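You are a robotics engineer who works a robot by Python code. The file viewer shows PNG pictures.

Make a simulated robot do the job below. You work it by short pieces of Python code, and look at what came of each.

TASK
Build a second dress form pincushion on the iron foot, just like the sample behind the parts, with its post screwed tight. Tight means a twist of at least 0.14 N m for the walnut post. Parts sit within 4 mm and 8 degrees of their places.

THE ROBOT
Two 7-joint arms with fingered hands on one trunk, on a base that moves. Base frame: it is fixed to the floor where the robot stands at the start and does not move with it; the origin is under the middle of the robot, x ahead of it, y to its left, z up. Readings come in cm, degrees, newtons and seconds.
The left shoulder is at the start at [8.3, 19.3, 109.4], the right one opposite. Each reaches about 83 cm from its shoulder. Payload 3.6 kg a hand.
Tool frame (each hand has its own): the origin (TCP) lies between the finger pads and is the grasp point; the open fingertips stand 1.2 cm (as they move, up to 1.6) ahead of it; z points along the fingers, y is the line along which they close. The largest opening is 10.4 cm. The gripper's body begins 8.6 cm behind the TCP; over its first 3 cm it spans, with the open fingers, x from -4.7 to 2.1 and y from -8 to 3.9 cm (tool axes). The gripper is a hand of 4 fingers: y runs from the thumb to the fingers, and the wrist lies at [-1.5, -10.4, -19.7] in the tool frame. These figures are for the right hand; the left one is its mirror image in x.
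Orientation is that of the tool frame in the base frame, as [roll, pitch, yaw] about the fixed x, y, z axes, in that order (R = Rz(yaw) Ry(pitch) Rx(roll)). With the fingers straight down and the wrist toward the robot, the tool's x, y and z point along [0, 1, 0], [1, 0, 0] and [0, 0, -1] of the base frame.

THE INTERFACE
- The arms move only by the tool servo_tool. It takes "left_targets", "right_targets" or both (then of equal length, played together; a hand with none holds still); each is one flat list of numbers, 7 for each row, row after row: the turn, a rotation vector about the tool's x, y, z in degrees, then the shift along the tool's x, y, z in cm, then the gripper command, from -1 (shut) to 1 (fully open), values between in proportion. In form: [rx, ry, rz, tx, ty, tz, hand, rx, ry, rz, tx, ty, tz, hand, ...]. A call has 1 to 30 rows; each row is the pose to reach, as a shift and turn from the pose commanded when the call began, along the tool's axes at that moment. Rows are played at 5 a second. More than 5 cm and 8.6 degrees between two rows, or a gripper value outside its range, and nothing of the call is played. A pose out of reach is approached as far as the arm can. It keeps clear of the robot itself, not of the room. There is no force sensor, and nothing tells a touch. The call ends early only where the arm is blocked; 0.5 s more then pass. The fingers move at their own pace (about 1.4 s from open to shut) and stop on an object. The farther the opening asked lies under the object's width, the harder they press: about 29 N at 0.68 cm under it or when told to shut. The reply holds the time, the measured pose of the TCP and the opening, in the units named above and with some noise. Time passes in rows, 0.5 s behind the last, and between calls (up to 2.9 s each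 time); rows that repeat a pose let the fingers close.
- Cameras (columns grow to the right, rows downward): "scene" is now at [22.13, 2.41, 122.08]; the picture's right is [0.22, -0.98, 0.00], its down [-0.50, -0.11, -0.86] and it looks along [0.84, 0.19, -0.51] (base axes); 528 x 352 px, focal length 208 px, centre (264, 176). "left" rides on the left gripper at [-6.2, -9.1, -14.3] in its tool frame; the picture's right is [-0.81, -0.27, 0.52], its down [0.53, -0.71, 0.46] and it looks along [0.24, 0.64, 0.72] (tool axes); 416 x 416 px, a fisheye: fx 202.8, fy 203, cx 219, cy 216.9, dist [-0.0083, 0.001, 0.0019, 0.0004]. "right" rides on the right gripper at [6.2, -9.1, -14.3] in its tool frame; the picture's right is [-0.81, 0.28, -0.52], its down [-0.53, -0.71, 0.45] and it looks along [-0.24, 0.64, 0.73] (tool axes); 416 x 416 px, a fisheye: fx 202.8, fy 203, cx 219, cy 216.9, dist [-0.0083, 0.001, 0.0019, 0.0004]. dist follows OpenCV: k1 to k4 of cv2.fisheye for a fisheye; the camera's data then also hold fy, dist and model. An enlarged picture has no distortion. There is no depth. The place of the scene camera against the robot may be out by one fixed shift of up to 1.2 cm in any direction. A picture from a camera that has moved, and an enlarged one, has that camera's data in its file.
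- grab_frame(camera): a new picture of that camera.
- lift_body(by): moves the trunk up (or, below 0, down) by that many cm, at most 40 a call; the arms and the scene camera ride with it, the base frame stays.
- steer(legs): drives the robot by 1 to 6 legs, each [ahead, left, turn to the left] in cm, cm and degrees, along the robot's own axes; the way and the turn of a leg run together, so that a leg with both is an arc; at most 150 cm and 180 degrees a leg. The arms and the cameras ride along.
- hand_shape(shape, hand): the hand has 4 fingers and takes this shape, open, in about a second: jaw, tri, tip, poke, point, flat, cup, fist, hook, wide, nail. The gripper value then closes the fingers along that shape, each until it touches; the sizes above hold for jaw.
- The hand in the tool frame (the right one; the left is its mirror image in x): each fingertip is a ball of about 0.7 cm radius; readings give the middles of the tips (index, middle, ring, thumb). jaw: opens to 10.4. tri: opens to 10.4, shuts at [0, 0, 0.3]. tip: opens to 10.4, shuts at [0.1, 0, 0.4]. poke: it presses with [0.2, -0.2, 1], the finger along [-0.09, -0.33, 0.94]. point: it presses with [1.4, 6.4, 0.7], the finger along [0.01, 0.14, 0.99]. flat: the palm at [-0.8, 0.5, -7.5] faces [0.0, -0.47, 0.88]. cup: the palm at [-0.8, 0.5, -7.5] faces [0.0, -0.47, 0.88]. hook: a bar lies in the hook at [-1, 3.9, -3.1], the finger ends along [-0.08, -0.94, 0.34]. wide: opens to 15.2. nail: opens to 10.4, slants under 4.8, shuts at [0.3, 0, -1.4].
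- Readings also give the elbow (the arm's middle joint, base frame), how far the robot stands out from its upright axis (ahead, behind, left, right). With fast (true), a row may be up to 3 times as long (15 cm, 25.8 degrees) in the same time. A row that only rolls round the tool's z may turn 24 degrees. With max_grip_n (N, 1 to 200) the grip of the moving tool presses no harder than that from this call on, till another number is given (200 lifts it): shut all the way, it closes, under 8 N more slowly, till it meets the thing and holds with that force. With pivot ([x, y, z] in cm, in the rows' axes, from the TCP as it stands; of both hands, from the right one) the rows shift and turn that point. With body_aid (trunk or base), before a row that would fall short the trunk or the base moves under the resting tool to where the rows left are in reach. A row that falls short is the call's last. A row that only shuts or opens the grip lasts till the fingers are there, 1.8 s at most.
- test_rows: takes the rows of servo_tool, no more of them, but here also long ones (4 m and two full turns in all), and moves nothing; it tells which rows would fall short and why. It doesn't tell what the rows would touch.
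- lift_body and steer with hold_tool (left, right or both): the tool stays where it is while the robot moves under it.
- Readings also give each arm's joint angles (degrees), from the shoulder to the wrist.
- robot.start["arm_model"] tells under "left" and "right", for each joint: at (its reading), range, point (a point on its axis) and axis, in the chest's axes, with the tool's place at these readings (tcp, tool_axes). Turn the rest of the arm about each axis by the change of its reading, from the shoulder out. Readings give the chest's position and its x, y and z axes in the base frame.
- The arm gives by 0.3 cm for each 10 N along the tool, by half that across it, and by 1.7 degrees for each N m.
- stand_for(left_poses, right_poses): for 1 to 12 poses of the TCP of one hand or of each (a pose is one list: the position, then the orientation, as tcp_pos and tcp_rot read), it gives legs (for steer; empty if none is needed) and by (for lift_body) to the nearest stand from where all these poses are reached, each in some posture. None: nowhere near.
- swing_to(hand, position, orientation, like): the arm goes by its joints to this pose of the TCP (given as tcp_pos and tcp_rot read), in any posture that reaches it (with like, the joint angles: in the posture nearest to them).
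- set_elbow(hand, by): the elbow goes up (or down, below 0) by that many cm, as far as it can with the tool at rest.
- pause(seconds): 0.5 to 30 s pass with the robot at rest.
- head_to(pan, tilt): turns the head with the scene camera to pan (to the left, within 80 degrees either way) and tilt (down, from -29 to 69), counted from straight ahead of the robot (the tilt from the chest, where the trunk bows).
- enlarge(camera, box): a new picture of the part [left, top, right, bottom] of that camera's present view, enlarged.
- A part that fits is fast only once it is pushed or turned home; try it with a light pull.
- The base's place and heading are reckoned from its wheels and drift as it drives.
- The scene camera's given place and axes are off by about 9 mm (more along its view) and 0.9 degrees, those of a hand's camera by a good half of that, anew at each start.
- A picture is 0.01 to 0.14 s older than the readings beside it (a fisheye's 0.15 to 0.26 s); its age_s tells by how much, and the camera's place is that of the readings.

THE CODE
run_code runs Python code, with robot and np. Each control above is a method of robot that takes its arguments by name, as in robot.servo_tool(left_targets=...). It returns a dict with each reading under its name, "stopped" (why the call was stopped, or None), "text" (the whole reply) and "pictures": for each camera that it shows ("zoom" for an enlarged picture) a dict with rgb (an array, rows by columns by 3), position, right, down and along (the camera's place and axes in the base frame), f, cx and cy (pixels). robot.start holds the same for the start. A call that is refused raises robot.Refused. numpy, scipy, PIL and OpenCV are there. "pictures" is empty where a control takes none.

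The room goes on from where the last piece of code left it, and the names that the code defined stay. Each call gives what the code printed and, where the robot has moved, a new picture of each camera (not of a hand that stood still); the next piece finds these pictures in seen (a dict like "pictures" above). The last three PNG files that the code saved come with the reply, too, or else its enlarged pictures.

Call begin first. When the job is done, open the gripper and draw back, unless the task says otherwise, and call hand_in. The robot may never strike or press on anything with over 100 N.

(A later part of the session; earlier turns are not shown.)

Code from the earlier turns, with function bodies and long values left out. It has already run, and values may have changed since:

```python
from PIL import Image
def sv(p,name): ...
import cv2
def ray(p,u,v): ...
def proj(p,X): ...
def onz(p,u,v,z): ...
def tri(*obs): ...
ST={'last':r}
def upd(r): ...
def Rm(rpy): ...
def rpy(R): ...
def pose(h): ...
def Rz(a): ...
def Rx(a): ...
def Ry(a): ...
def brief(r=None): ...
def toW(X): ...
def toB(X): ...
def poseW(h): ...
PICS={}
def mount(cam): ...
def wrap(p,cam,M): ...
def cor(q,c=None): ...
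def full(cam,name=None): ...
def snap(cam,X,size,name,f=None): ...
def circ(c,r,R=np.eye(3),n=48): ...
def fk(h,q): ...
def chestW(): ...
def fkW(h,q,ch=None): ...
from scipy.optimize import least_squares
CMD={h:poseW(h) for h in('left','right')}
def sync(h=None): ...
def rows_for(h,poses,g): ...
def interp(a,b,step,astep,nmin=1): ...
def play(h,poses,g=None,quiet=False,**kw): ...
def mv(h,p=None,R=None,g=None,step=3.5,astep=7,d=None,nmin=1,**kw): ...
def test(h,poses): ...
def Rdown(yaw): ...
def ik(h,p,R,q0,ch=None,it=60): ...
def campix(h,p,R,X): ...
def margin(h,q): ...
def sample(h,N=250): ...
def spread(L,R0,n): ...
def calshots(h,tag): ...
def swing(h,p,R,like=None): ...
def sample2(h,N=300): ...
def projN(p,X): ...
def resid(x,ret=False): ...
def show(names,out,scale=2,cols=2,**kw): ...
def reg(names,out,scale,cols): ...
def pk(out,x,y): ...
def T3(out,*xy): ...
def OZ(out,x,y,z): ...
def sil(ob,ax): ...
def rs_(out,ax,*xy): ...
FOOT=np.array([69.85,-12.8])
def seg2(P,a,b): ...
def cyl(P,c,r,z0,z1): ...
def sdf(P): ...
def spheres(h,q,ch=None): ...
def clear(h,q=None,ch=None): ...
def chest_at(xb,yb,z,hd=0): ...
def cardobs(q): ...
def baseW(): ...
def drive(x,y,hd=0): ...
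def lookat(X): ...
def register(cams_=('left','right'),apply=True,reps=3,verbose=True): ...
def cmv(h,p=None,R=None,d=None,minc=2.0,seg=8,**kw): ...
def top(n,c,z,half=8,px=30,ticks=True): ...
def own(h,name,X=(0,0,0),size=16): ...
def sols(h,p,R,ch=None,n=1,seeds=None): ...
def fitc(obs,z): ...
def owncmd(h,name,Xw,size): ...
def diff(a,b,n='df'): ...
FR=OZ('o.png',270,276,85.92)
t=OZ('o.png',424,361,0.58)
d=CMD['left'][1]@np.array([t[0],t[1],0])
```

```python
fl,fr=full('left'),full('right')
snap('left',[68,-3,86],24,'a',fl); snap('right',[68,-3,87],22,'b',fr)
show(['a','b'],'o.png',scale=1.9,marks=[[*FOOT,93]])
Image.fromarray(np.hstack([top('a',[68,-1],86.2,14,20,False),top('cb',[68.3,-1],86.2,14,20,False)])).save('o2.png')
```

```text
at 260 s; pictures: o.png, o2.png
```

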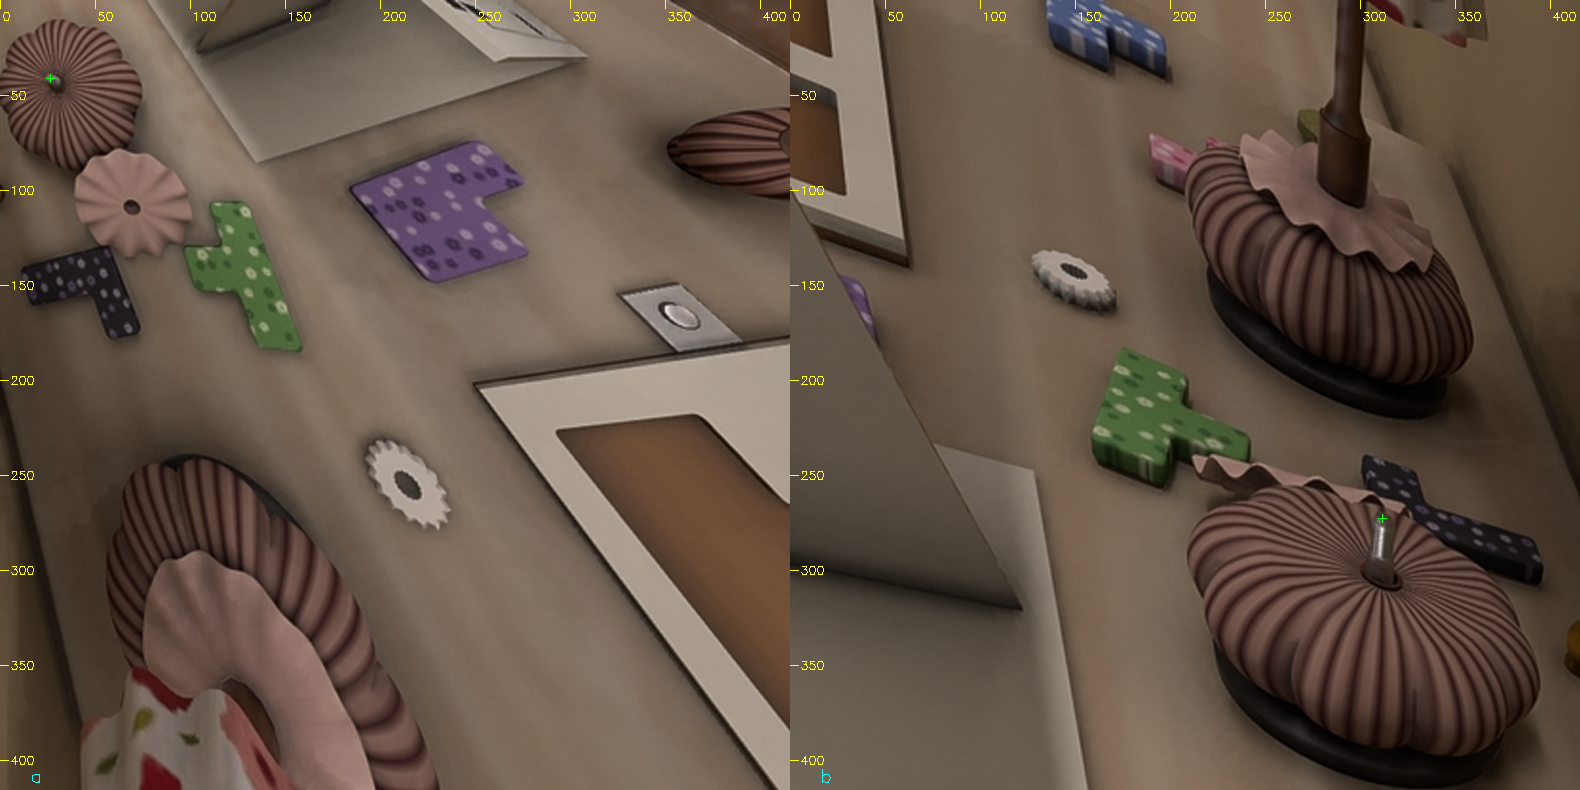

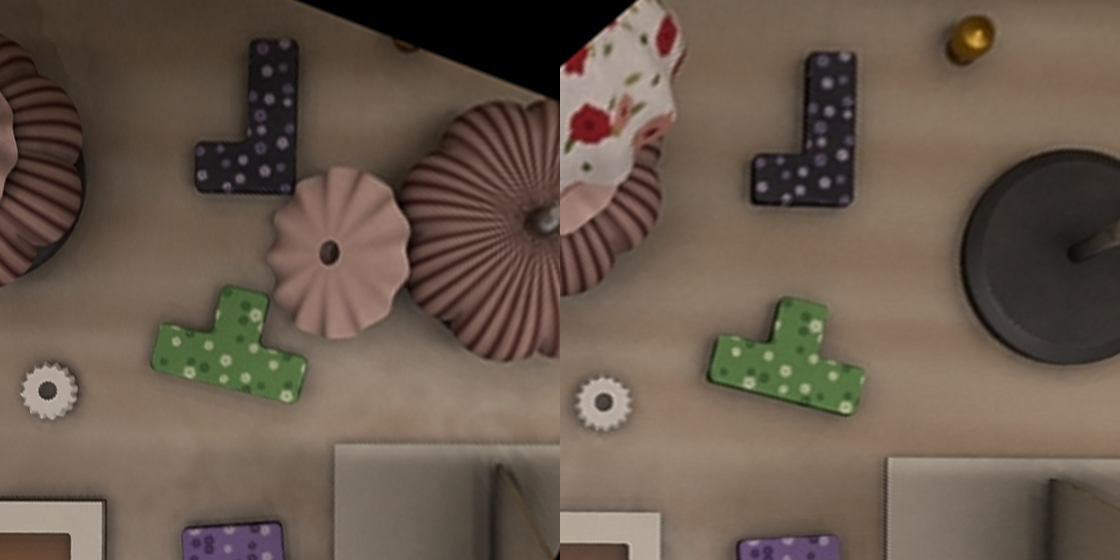

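```python
FC=np.array([69.1,-3.8,87.7])
mv('left',g=1,quiet=True)
snap('left',FC,12,'v0')
cmv('left',[69,-7,108],Rdown(-65)); snap('left',FC,12,'v1')
cmv('left',[64,3,106],Rdown(-25)@Ry(-20)); snap('left',FC,12,'v2'); print(CMD['left'][1][:,2])
snap('right',FC,12,'v3')
show(['v0','v1','v2','v3'],'o.png',scale=1.75,marks=[FC])
```

```text
left at [ 69.12  -6.91 108.23] [179.9    0.2   25.02] err [0.12 0.09 0.23] [-0.18  0.14  0.02] w 9.56 q [78.7, 48.2, -55.8, 101.7, 88.1, -72.1, -19.0] clear (9.6, 'fore', 'sample')
left at [ 63.87   3.12 106.21] [-179.8    20.5    65.32] err [-0.13  0.12  0.21] [-0.37  0.38  0.25] w 9.56 q [61.8, 74.5, -49.0, 113.7, 92.5, -54.1, 13.3] clear (4.9, 'hand', 'sample')
[-0.14 -0.31 -0.94]
at 270 s; pictures: scene, left, o.png
```

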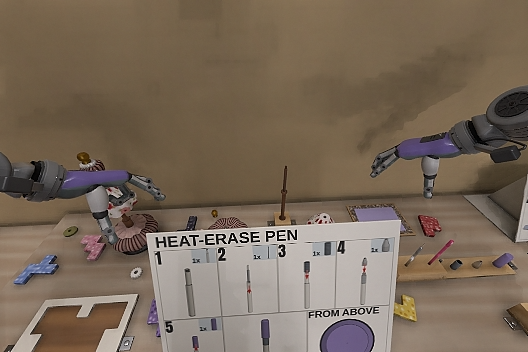

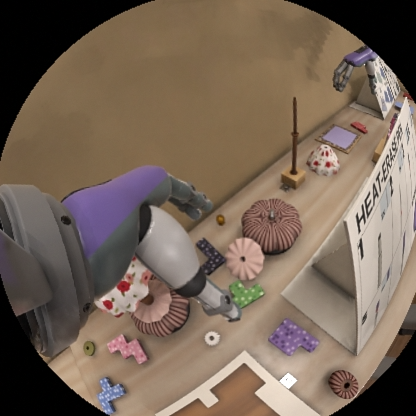

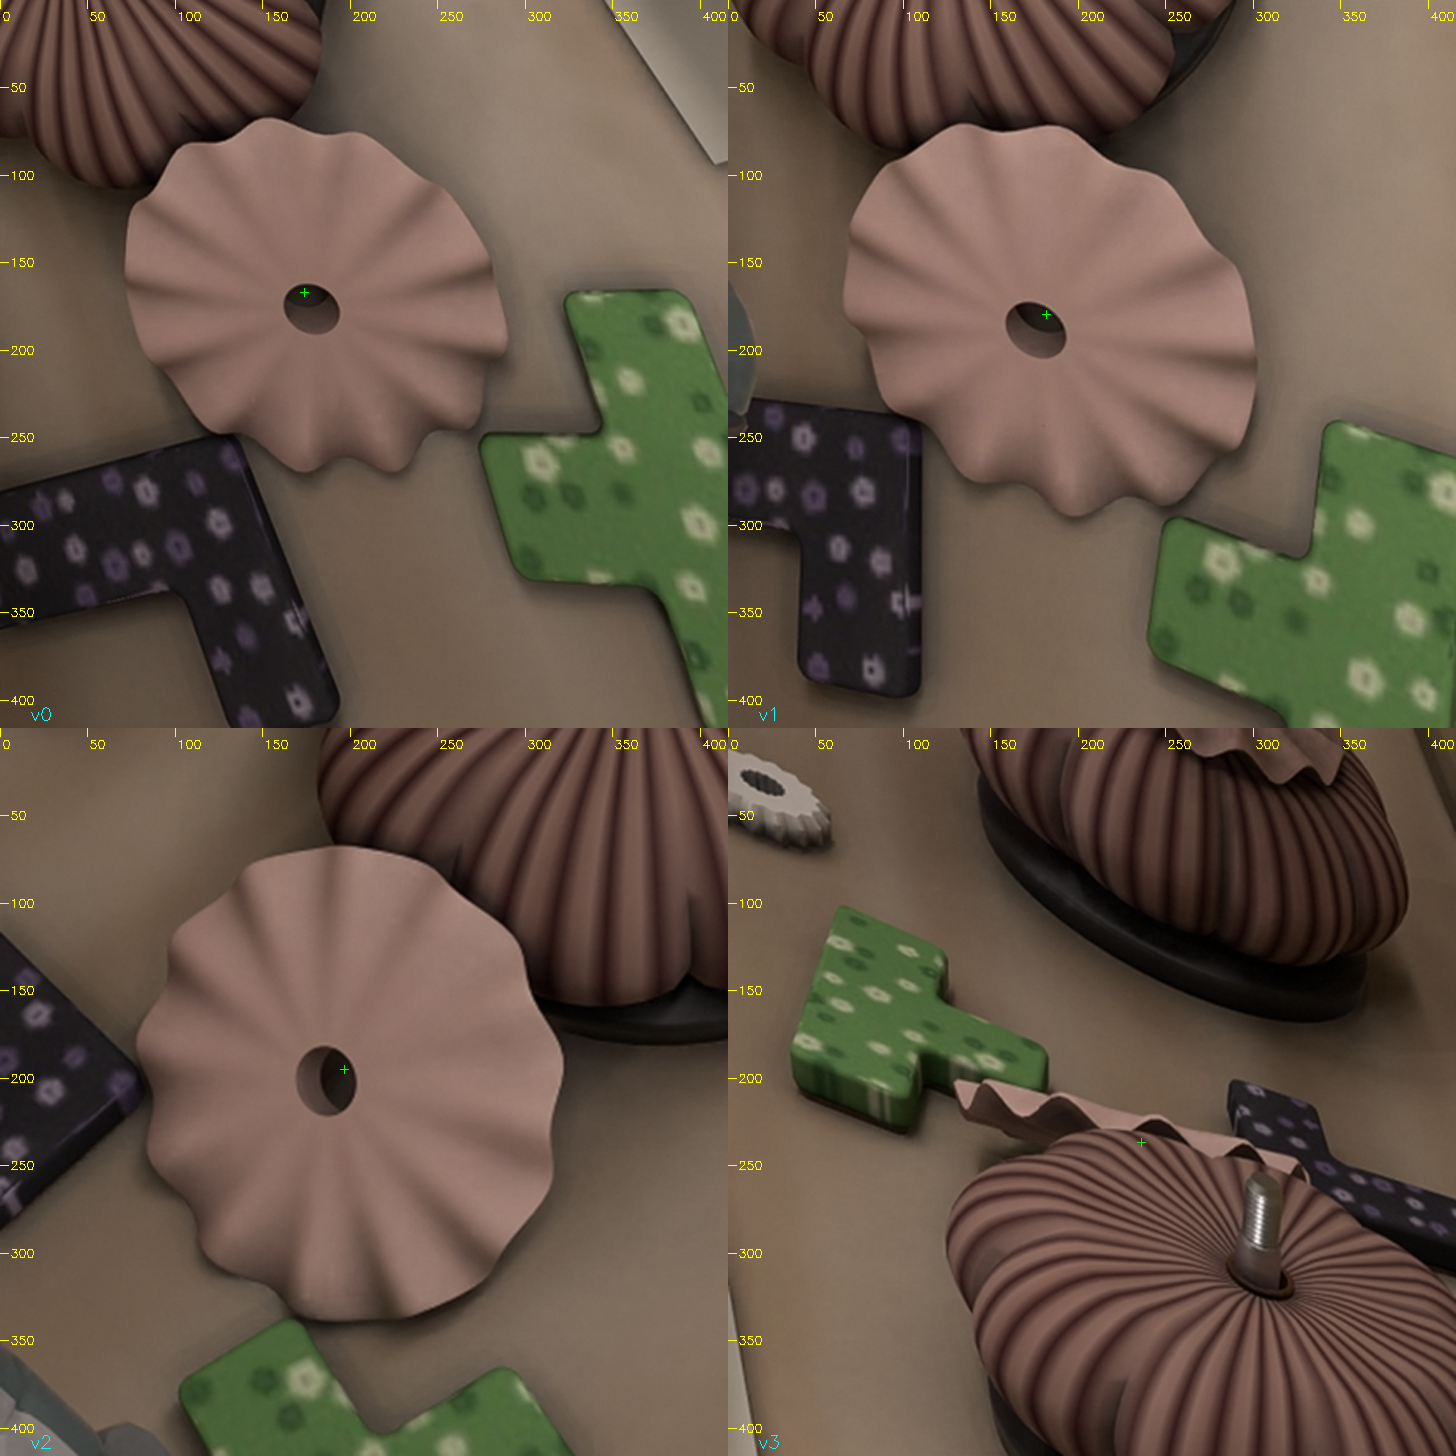

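```python
from scipy.spatial import cKDTree
def pinkmask(q,seed):
    im=cv2.GaussianBlur(np.ascontiguousarray(q['rgb']).astype('float32'),(0,0),0.7); r,g,b=im[...,0],im[...,1],im[...,2]
    m=((r/g>1.2)&(r/g<1.45)&(r>95)&(b/g>0.86)).astype('uint8'); m=cv2.morphologyEx(m,cv2.MORPH_OPEN,np.ones((9,9),'uint8'))
    n,l=cv2.connectedComponents(m); k=l[int(seed[1]),int(seed[0])]; m=(l==k).astype('uint8')
    c=max(cv2.findContours(m,cv2.RETR_EXTERNAL,cv2.CHAIN_APPROX_NONE)[0],key=len).reshape(-1,2)+0.5
    return c[::4]
def rimpts(x,n=720):
    Rr=Rx(x[3])@Ry(x[4]); a=np.linspace(0,2*np.pi,n)
    return x[:3]+(Rr@np.array([x[6]*np.cos(a),x[6]*np.sin(a),x[7]*np.cos(12*(a-np.radians(x[5])))])).T,Rr
def fitfrill(names,x0):
    C=[pinkmask(PICS[n],proj(PICS[n],x0[:3]+np.array([2,0,0]))) for n in names]; best=None
    def rr(x):
        P=rimpts(x)[0]; return np.concatenate([cKDTree(projN(PICS[n],P)+x[8+2*i:10+2*i]).query(c)[0] for i,(n,c) in enumerate(zip(names,C))]+[x[8:]*1.5])
    for ph in(0,10,20):
        x=np.r_[x0[:5],ph,4.05,0.3,np.zeros(2*len(names))]; s=least_squares(rr,x,loss='soft_l1',max_nfev=40)
        if best is None or s.cost<best.cost: best=s
    print(best.x,'med',np.median(best.fun)); return best.x
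xn=fitfrill(['v0','v1','v2'],np.r_[69,-3.3,87.5,-33,0])
Hn,e=T3('o.png',(311,309),(1036,330),(326,1081)); Rr=rimpts(xn)[1]; print('hole',Hn,e,'in part frame',Rr.T@(Hn-xn[:3]),'normal',Rr[:,2])
xo=fitfrill(['frillS','frillL'],np.r_[53.06,35.8,85.55,0,0]); print('old hole',np.array([53.06,35.81,85.92])-xo[:3])
show(['v0','v1','v2','v3'],'o2.png',scale=1.25,curves=[rimpts(xn)[0]]); show(['frillS','frillL'],'o3.png',scale=1.25,curves=[rimpts(xo)[0]])
```

```text
[ 69.08  -3.8   87.58 -37.46  -3.87  11.62   3.98  -0.55   0.03  -1.83
  -4.86  -1.58  -0.12   0.32] med 1.8899517068235843
hole [69.21 -3.46 87.69] [0.08 0.11 0.05] in part frame [0.15 0.2  0.28] normal [-0.07  0.61  0.79]
[53.03 35.7  85.63 -0.51  0.28 20.54  4.1  -0.29  0.44  0.04 -0.75  4.5 ] med 0.5566118951482557
old hole [0.03 0.11 0.29]
at 270 s; pictures: o2.png, o3.png
```

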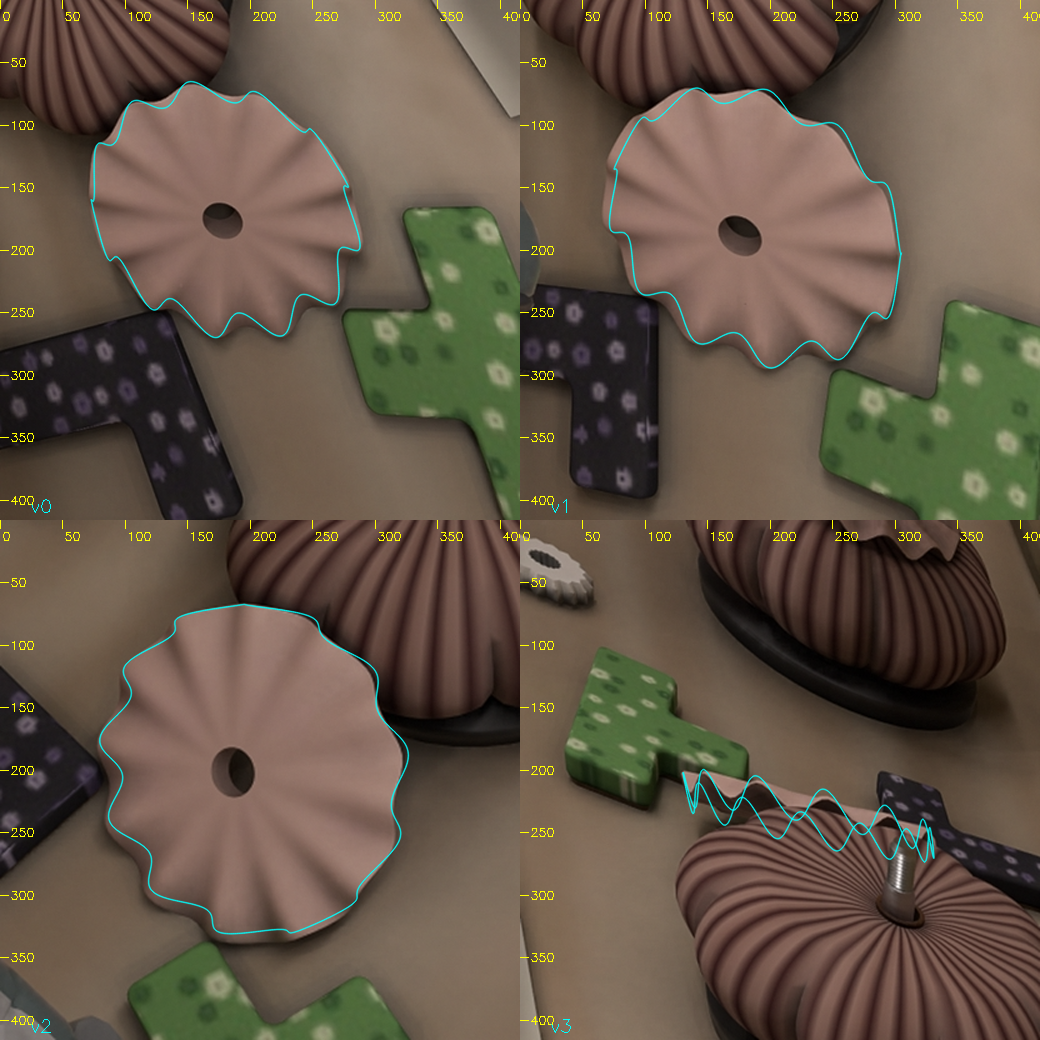

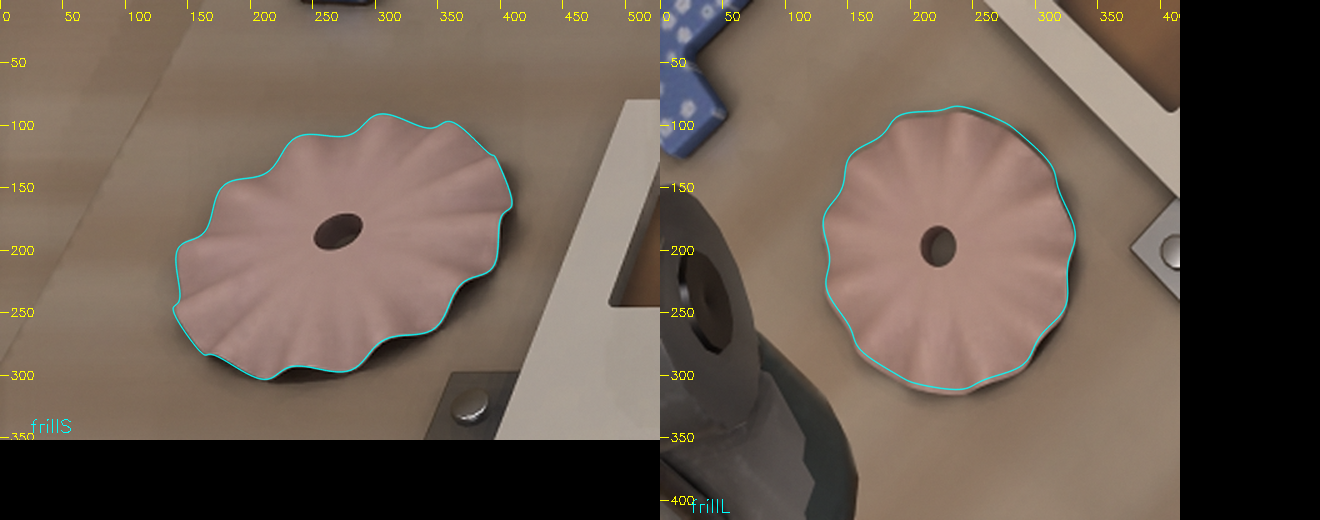

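```python
def edgefit(names,x,iters=6,win=7,fixRA=False):
    x=np.array(x[:8],float); x=np.r_[x,np.zeros(2*len(names))]
    for it in range(iters):
        P=rimpts(x,241)[0][:-1]; T=[]
        for i,n in enumerate(names):
            q=PICS[n]; im=cv2.GaussianBlur(np.ascontiguousarray(q['rgb']).astype('float32'),(0,0),0.8)
            uv=projN(q,P)+x[8+2*i:10+2*i]; c=uv.mean(0); nr=uv-c; nr/=np.linalg.norm(nr,axis=1)[:,None]
            s=np.arange(-win,win+.1,0.5); pts=uv[:,None]+s[None,:,None]*nr[:,None]-.5
            v=cv2.remap(im,pts[...,0].astype('float32'),pts[...,1].astype('float32'),cv2.INTER_LINEAR)
            L=np.log(v+5); f=L[...,0]+2*(L[...,0]-L[...,1]); gr=np.abs(f[:,:-2]-f[:,2:]); k=gr.argmax(1)
            T.append((uv+s[k+1][:,None]*nr,nr))
        def rr(x):
            P=rimpts(x,241)[0][:-1]
            return np.concatenate([((projN(PICS[n],P)+x[8+2*i:10+2*i]-T[i][0])*T[i][1]).sum(1) for i,n in enumerate(names)]+[x[8:]*0.7]+([(x[6:8]-[4.1,0.29])*300] if fixRA else []))
        s=least_squares(rr,x,loss='cauchy',max_nfev=15); x=s.x; win=max(3,win-1)
    print(x,'med',np.median(np.abs(s.fun))); return x
x0=np.array([69.1,-3.8,87.5,-35,-3,26.6,4.1,0.29])
xn=edgefit(['v0','v1','v2'],x0,10,10)
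def holeh(x,names,uvs):
    Rr=rimpts(x)[1]; out=[]
    for i,(n,uv) in enumerate(zip(names,uvs)):
        s=least_squares(lambda h:proj(PICS[n],x[:3]+h[0]*Rr[:,2])+x[8+2*i:10+2*i]-uv,[0.3]); out.append((round(s.x[0],2),np.round(s.fun,1)))
    return out
print(holeh(xn,['v0','v1','v2'],[np.array(pk('o.png',*a)[1:]) for a in((311,309),(1036,330),(326,1081))]))
xo=edgefit(['frillS','frillL'],[53.06,35.8,85.6,0,0,5.5,4.1,0.29],6,6)
print(holeh(xo,['frillS','frillL'],[np.array([338.5,231.5])/1.25,np.array([278.5,246.5])/1.25]))
show(['v0','v1','v2','v3'],'o2.png',scale=1.5,curves=[rimpts(xn)[0]])
```

```text
[ 69.39  -3.82  86.89 -35.96  -2.14  27.46   4.18   0.3    4.75   0.02
  -2.44  -0.25   0.32   0.09] med 0.118897927954475
[(np.float64(0.49), array([-0.2,  0.1])), (np.float64(0.48), array([-0.5, -0.1])), (np.float64(0.47), array([-0. , -0.3]))]
[52.81 35.49 85.91  0.03 -0.06  5.62  4.07  0.29  0.21  0.4  -4.86  5.79] med 0.1403820799884273
[(np.float64(0.46), array([-0.2,  0.1])), (np.float64(0.45), array([-0.,  0.]))]
at 270 s; pictures: o2.png
```

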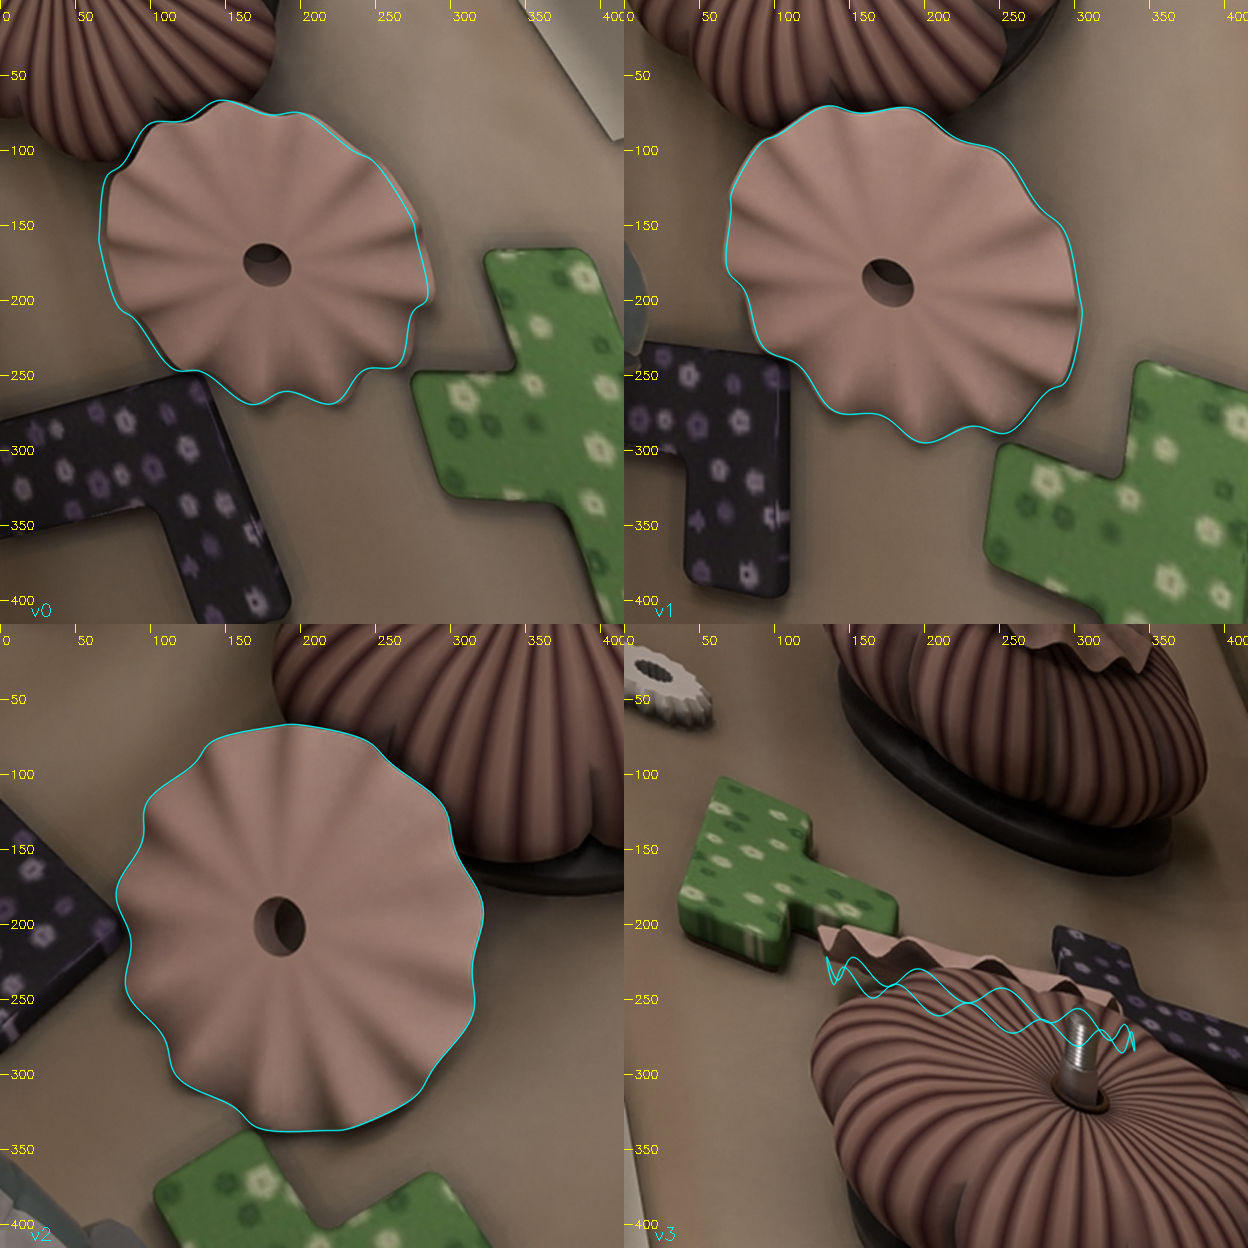

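```python
FC=np.array([69.2,-3.75,87.5]); nrm=np.array([-0.04,0.585,0.81]); nrm/=np.linalg.norm(nrm)
def Rzy(z,yhint):
    z=np.array(z,float)/np.linalg.norm(z); y=np.array(yhint,float); y=y-(y@z)*z; y/=np.linalg.norm(y); return np.array([np.cross(y,z),y,z]).T
RG=Rzy(-nrm,[1,0,0]); print(RG)
PG=FC+0.2*nrm
for s in(7,3,0):
    q,e=ik('left',PG+s*nrm,RG,ST['last']['left_joint angles']); print(s,q,e,clear('left',q))
cmv('left',[66,-1,101],RG,minc=1.5); cmv('left',PG+6*nrm,RG,minc=1.5,g=0.9)
own('left','g0',(0,0,6),14); p,R=poseW('left')
show(['g0W'],'o.png',scale=2,marks=[PG+RG@np.array(t) for t in ST['last']['left_fingertips']]+[FC+0.46*nrm],curves=[circ(FC,4.08,RG)])
```

```text
[[ 0.    1.    0.04]
 [ 0.81  0.02 -0.59]
 [-0.59  0.03 -0.81]]
7 [ 46.48  64.69 -55.68 103.77  65.23 -25.37  46.98] 7.220243860358636e-05 (0.9, 'hand', 'sample')
3 [ 44.41  59.2  -56.42 100.79  57.18 -24.4   51.08] 5.344354037496645e-05 (3.1, 'cam', 'card')
0 [ 42.5   54.72 -56.13  97.89  52.23 -23.92  52.64] 7.251551093485904e-05 (1.4, 'cam', 'card')
left at [ 66.02  -1.04 101.39] [177.6   36.3   89.62] err [ 0.02 -0.04  0.39] [-0.46 -0.09 -0.31] w 9.56 q [50.6, 73.1, -53.7, 118.9, 61.5, -32.1, 60.5] clear (3.9, 'hand', 'sample')
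left at [68.99 -0.13 92.6 ] [177.7   36.3   89.72] err [ 0.03 -0.01  0.08] [-0.46 -0.   -0.27] w 10.01 q [47.9, 63.8, -58.5, 102.7, 64.8, -23.8, 47.4] clear (1.6, 'hand', 'sample')
at 275 s; pictures: scene, left, o.png
```

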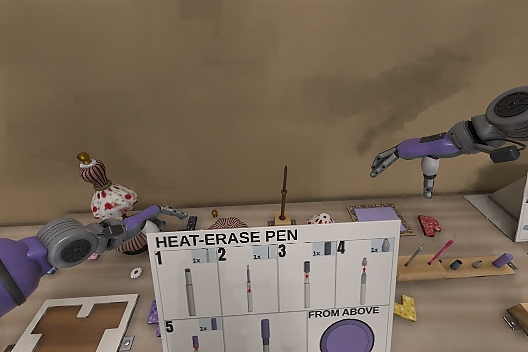

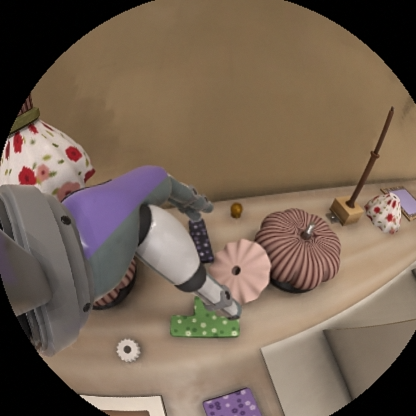

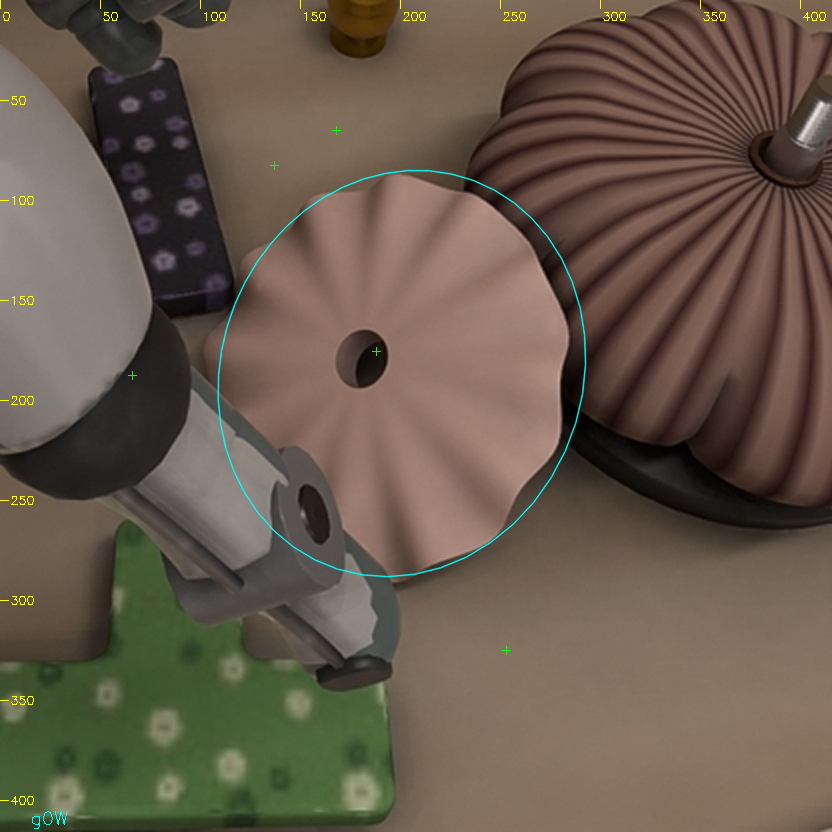

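```python
obs=[(PICS[n],*uv) for n,uv in zip(['v0','v1','v2'],[np.array([311.5,309.5])/1.75,np.array([1036.5-728,330.5])/1.75,np.array([326.5,1081.5-728])/1.75])]
g_=pk('o.png',361,358); print(tri(*obs,g_),tri(obs[1],obs[2],g_,g_))
print('rib',T3('o.png',(0,0),(400,400))[1][:0], onz(PICS['cb'],358/1.5,(985-624)/1.5,85.4), onz(PICS['cb'],546/1.5,(779-624)/1.5,85.4))
_sdf=sdf
def sdf(P):
    D=_sdf(P); Q=P[:,[0,2]]
    d1=np.hypot(np.maximum(seg2(Q,(40.8,85.2),(55.7,111.4))-0.4,0),np.maximum(np.maximum(P[:,1]+3.4,-45.6-P[:,1]),0))
    V=[(41,85.2),(53,106),(59.2,85.2)]; d2=np.min([seg2(Q,V[i],V[(i+1)%3]) for i in range(3)],axis=0)
    d2=np.hypot(d2,np.maximum(np.maximum(P[:,1]+8,-41-P[:,1]),0)); D['card']=np.minimum(d1,d2); return D
Hn=tri(obs[1],obs[2],g_,g_)[0]; FC=Hn-0.46*nrm; print(FC)
show(['g0W','v3','v1','v2'],'o.png',scale=1.25,marks=[Hn],curves=[rimpts(np.r_[FC,xn[3:6],4.08,0.29])[0]])
```

```text
(array([69.31, -3.44, 87.39]), array([0.14, 0.12, 0.06, 0.17])) (array([69.61, -3.53, 86.8 ]), array([0.05, 0.15, 0.1 , 0.1 ]))
rib [] [ 58.43 -12.08  85.4 ] [ 58.27 -37.17  85.4 ]
[69.63 -3.8  86.43]
at 275 s; pictures: o.png
```

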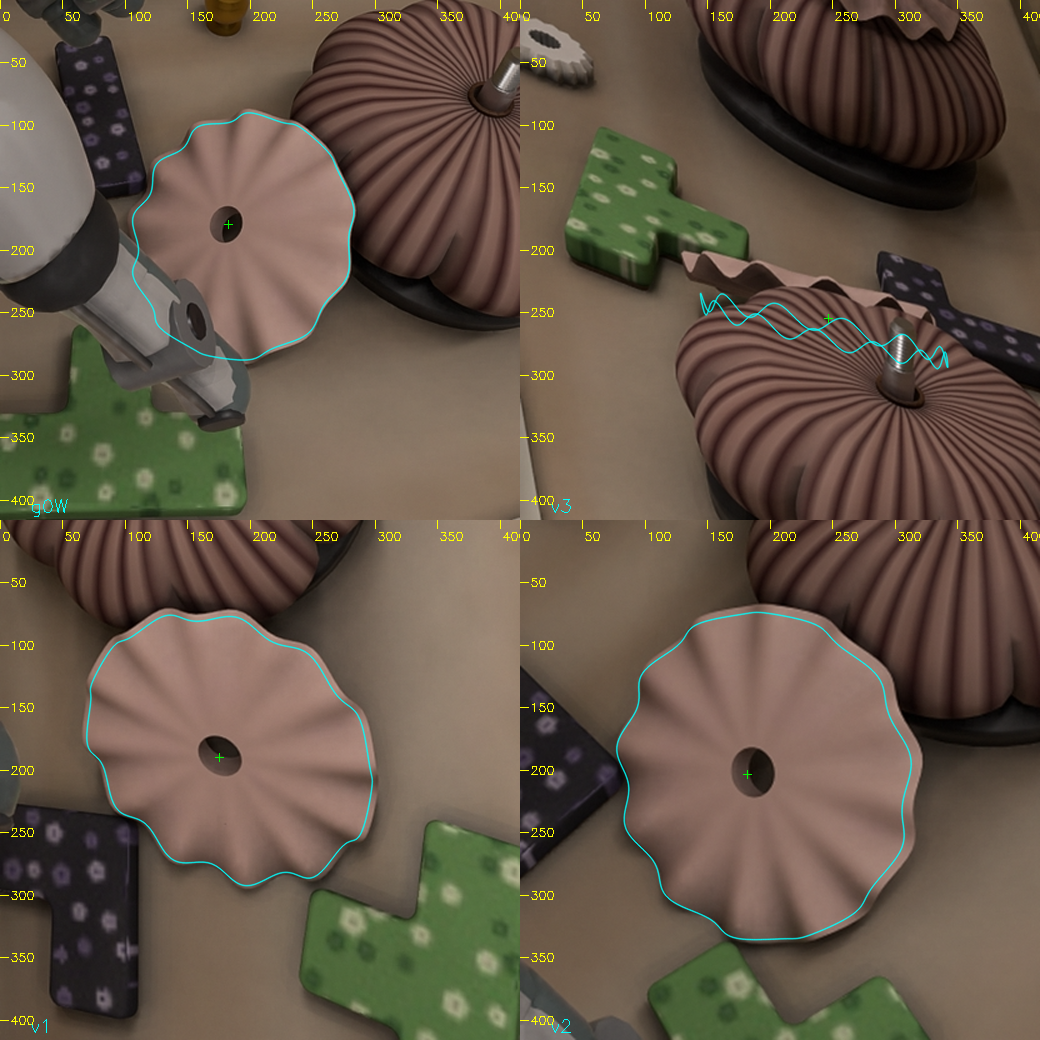

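```python
o,d=ray(*g_); P_=np.array([69.2,-3.75,87.5])+0.46*nrm; Hn=o+d*((P_-o)@nrm)/(d@nrm); FC=Hn-0.46*nrm; print(FC)
PG=FC+0.2*nrm
cmv('left',PG+2.5*nrm,RG,minc=1.2,step=1.5)
cmv('left',PG+0.3*nrm,RG,minc=1.2,step=0.8)
own('left','g0',(0,0,0.5),14); snap('right',FC,13,'v3'); p,R=poseW('left')
tips=[p+R@np.array(t) for t in ST['last']['left_fingertips']]; print(ST['last']['left_fingertips'])
show(['g0W','v3'],'o.png',scale=1.9,marks=tips+[Hn],curves=[rimpts(np.r_[FC,xn[3:6],4.08,0.29])[0]])
```

```text
[69.23 -3.46 87.29]
left at [69.16 -1.8  89.62] [177.6   36.2   89.62] err [0.04 0.08 0.14] [-0.36 -0.09 -0.31] w 10.01 q [45.3, 59.0, -58.3, 99.4, 58.6, -22.7, 49.9] clear (3.1, 'hand', 'sample')
left at [69.07 -3.09 87.97] [177.6   36.2   89.62] err [-0.13  0.07  0.27] [-0.36 -0.09 -0.31] w 10.01 q [43.6, 55.8, -57.7, 97.6, 54.6, -22.5, 51.4] clear (3.6, 'hand', 'sample')
[[-0.87, 5.61, 0.4], [0.88, 5.69, 0.37], [2.49, -0.67, -5.46], [-0.03, -5.69, 0.23]]
at 278 s; pictures: scene, left, o.png
```

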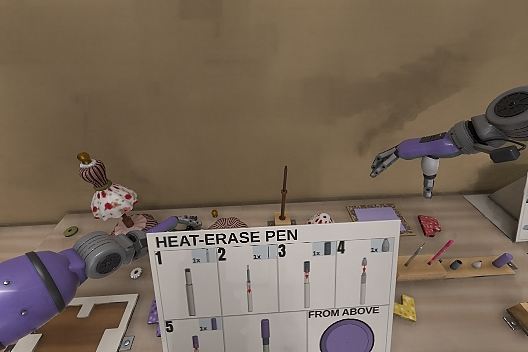

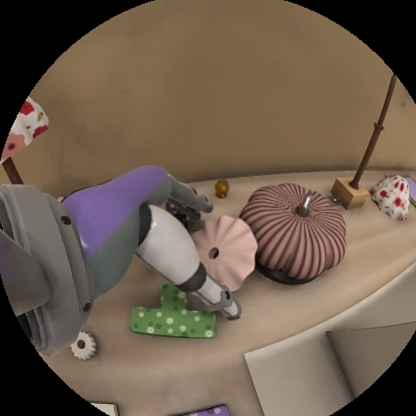

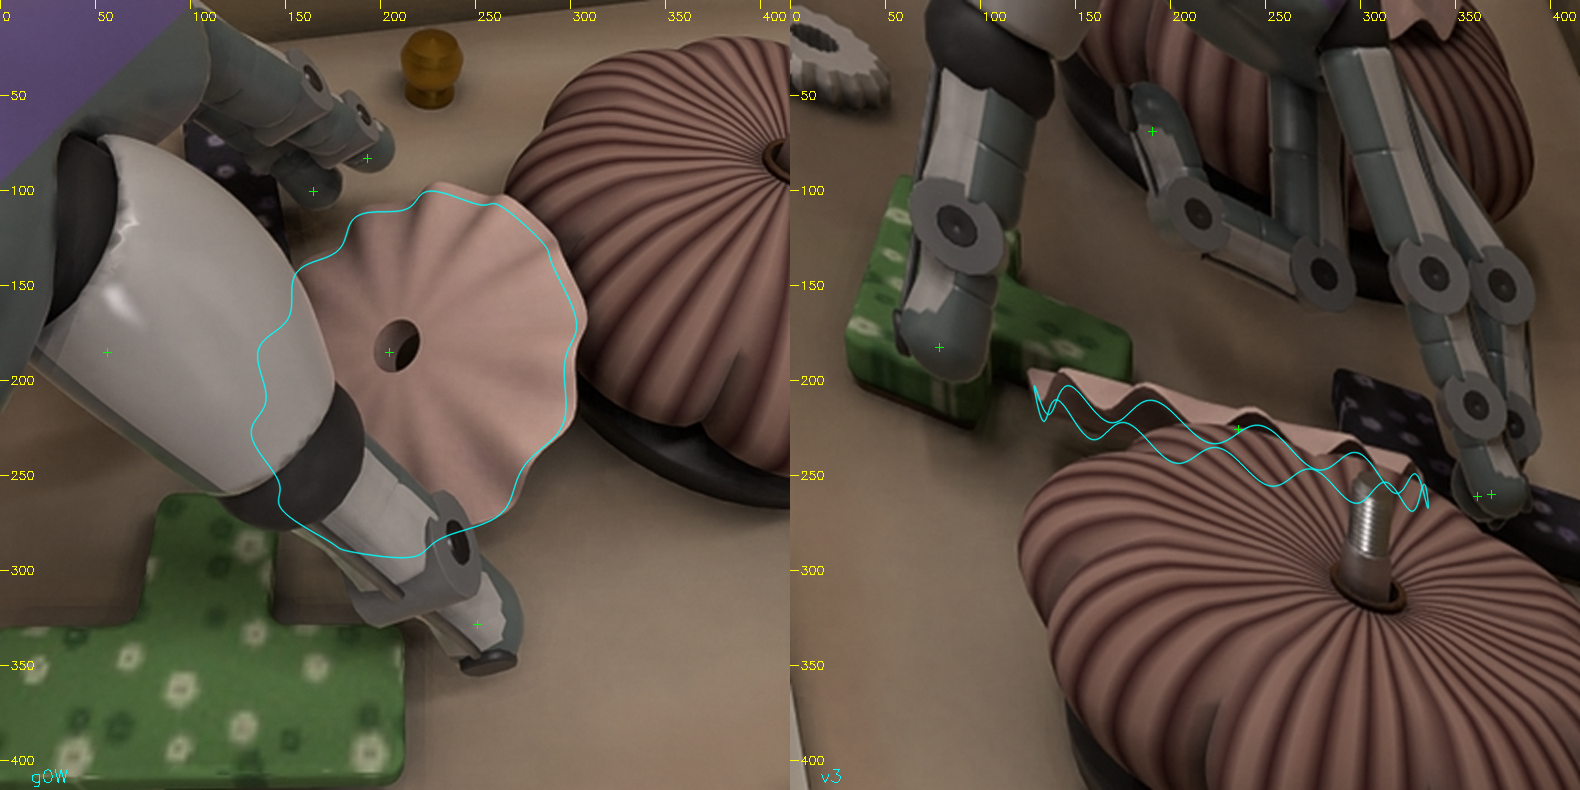

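```python
t=onz(PICS['g0'],*pk('o.png',397,346)[1:],0.14); print(t)
R_=CMD['left'][1]; mv('left',CMD['left'][0]+R_@np.array([t[0],t[1]-0.05,0.42]),R_@Rx(-2.2),step=0.3)
snap('right',FC,13,'v2')
mv('left',g=0.0,max_grip_n=5,nmin=10); print(ST['last']['left_fingertips'])
own('left','g1',(0,0,0.5),14); snap('right',FC,13,'v3')
show(['v2','v3','g1'],'o.png',scale=1.25,cols=3)
```

```text
[-0.2   0.04  0.14]
left at [69.25 -3.47 87.88] [175.6   36.    90.12] err [0.04 0.11 0.41] [-0.16  0.07  0.07] w 10.01 q [39.7, 54.4, -53.8, 98.7, 46.5, -23.0, 56.7]
left at [69.25 -3.45 87.86] [175.5   36.1   89.92] err [0.03 0.13 0.39] [-0.26 -0.01 -0.07] w 7.4 q [39.7, 54.4, -53.8, 98.7, 46.5, -22.9, 56.6]
[[-0.84, 3.94, 0.43], [0.91, 4.14, 0.4], [2.49, -0.52, -6.38], [0.04, -4.95, 0.21]]
at 281 s; pictures: scene, left, o.png
```

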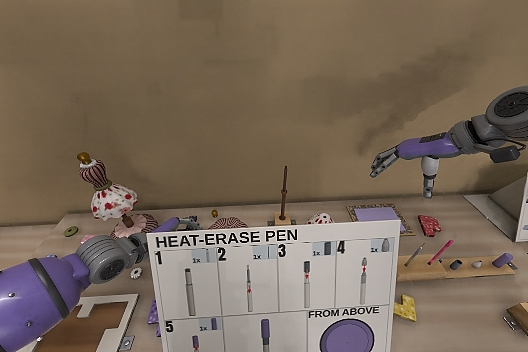

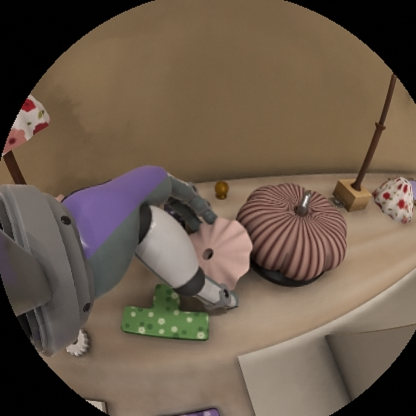

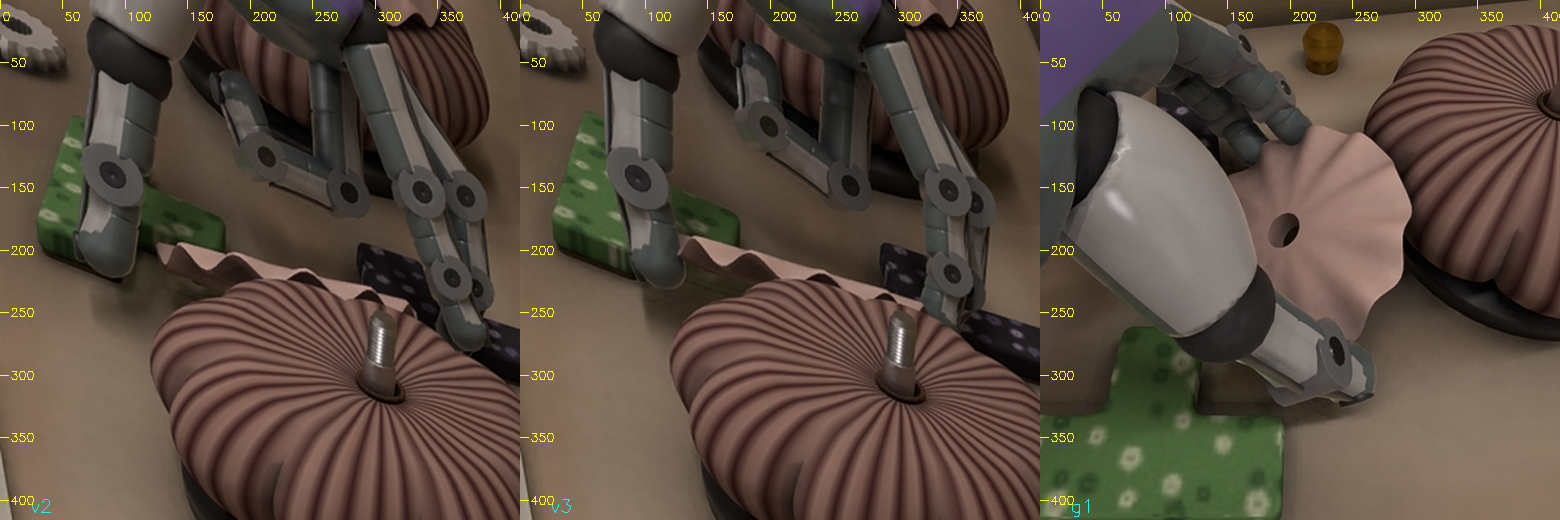

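```python
mv('left',d=nrm*1.0+[0,0,1.5],step=0.6); print(ST['last']['left_fingertips'])
own('left','g2',(0,0,0.5),14); p,R=poseW('left'); snap('right',p,13,'v2')
upd(robot.pause(seconds=3)); print(ST['last']['left_fingertips'],ST['last']['left_gripper_width'])
own('left','g3',(0,0,0.5),14); snap('right',p,13,'v3'); diff('g2','g3')
show(['v2','v3','g3','df'],'o.png',scale=1.5,cols=2)
```

```text
left at [69.01 -2.78 90.06] [175.5   35.9   90.12] err [-0.16  0.21  0.28] [-0.06 -0.01  0.13] w 7.4 q [41.9, 57.7, -54.6, 102.4, 47.2, -24.4, 59.1]
[[-0.84, 3.94, 0.43], [0.91, 4.14, 0.4], [2.49, -0.52, -6.38], [0.04, -4.95, 0.21]]
[[-0.84, 3.94, 0.43], [0.91, 4.14, 0.4], [2.49, -0.52, -6.38], [0.04, -4.95, 0.21]] 7.4
at 285 s; pictures: scene, left, o.png
```

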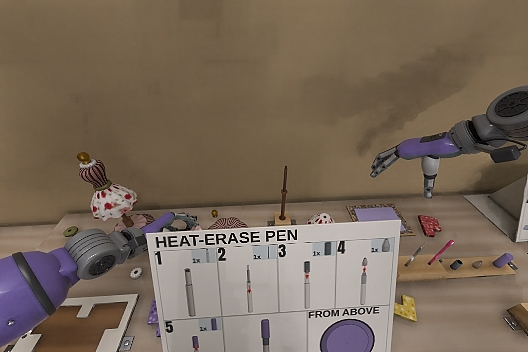

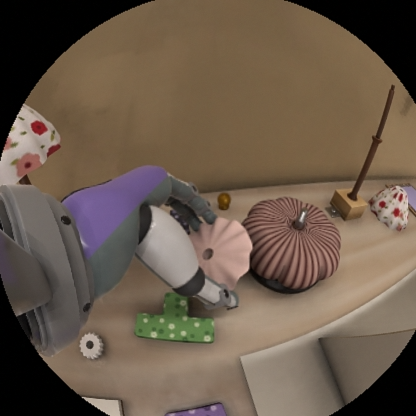

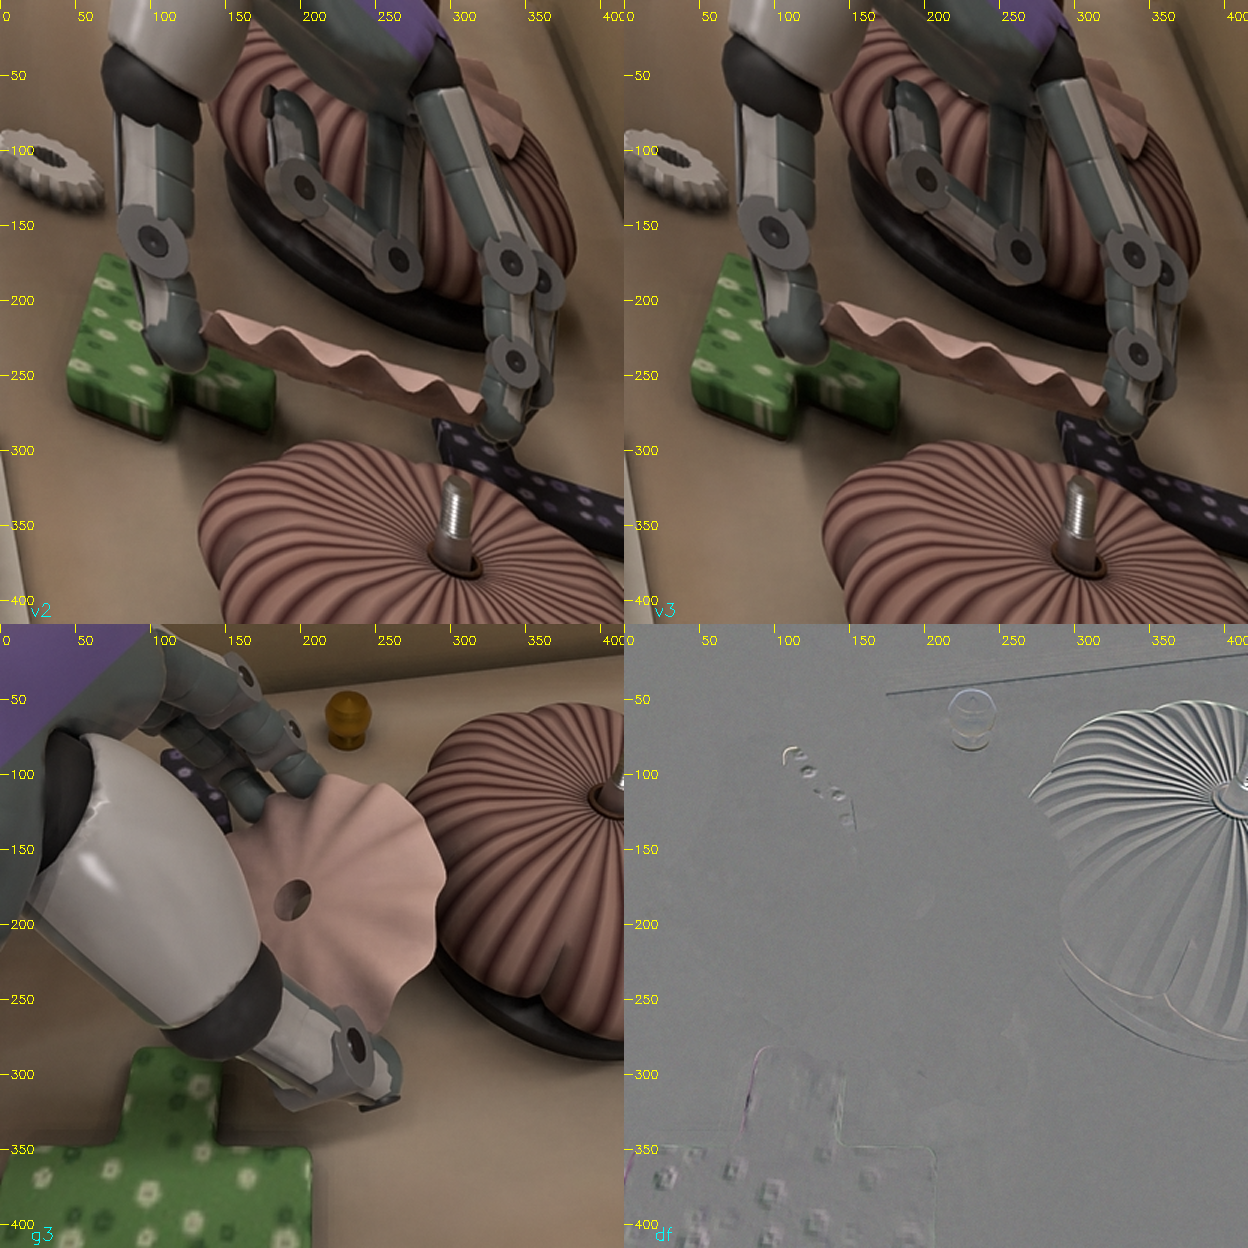

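```python
cmv('left',[68.5,-4,97],step=1.5,minc=1.2)
cmv('left',[69,-6,98],Rdown(-60),step=1.5,astep=5,seg=4,minc=1.5)
cmv('left',[69.85,-12.8,97],Rdown(-83),step=1.5,astep=5,seg=4)
upd(robot.pause(seconds=1))
own('left','g4',(0,0,1.5),12); snap('right',[*FOOT,95],13,'v3'); snap('scene',[*FOOT,96],18,'v4'); print(ST['last']['left_fingertips'])
show(['g4W','v3','v4'],'o.png',scale=1.5,cols=2)
```

```text
!! would be too near (0.6, 'cam', 'card') at [68.5 -4.  97. ]
!! would be too near (1.2, 'cam', 'card') at [69.06 -5.   95.26]
!! would be too near (1.4, 'cam', 'card') at [69.24 -6.16 94.51]
[[-0.84, 3.94, 0.43], [0.91, 4.14, 0.4], [2.49, -0.52, -6.38], [0.04, -4.95, 0.21]]
at 290 s; pictures: scene, left, o.png
```

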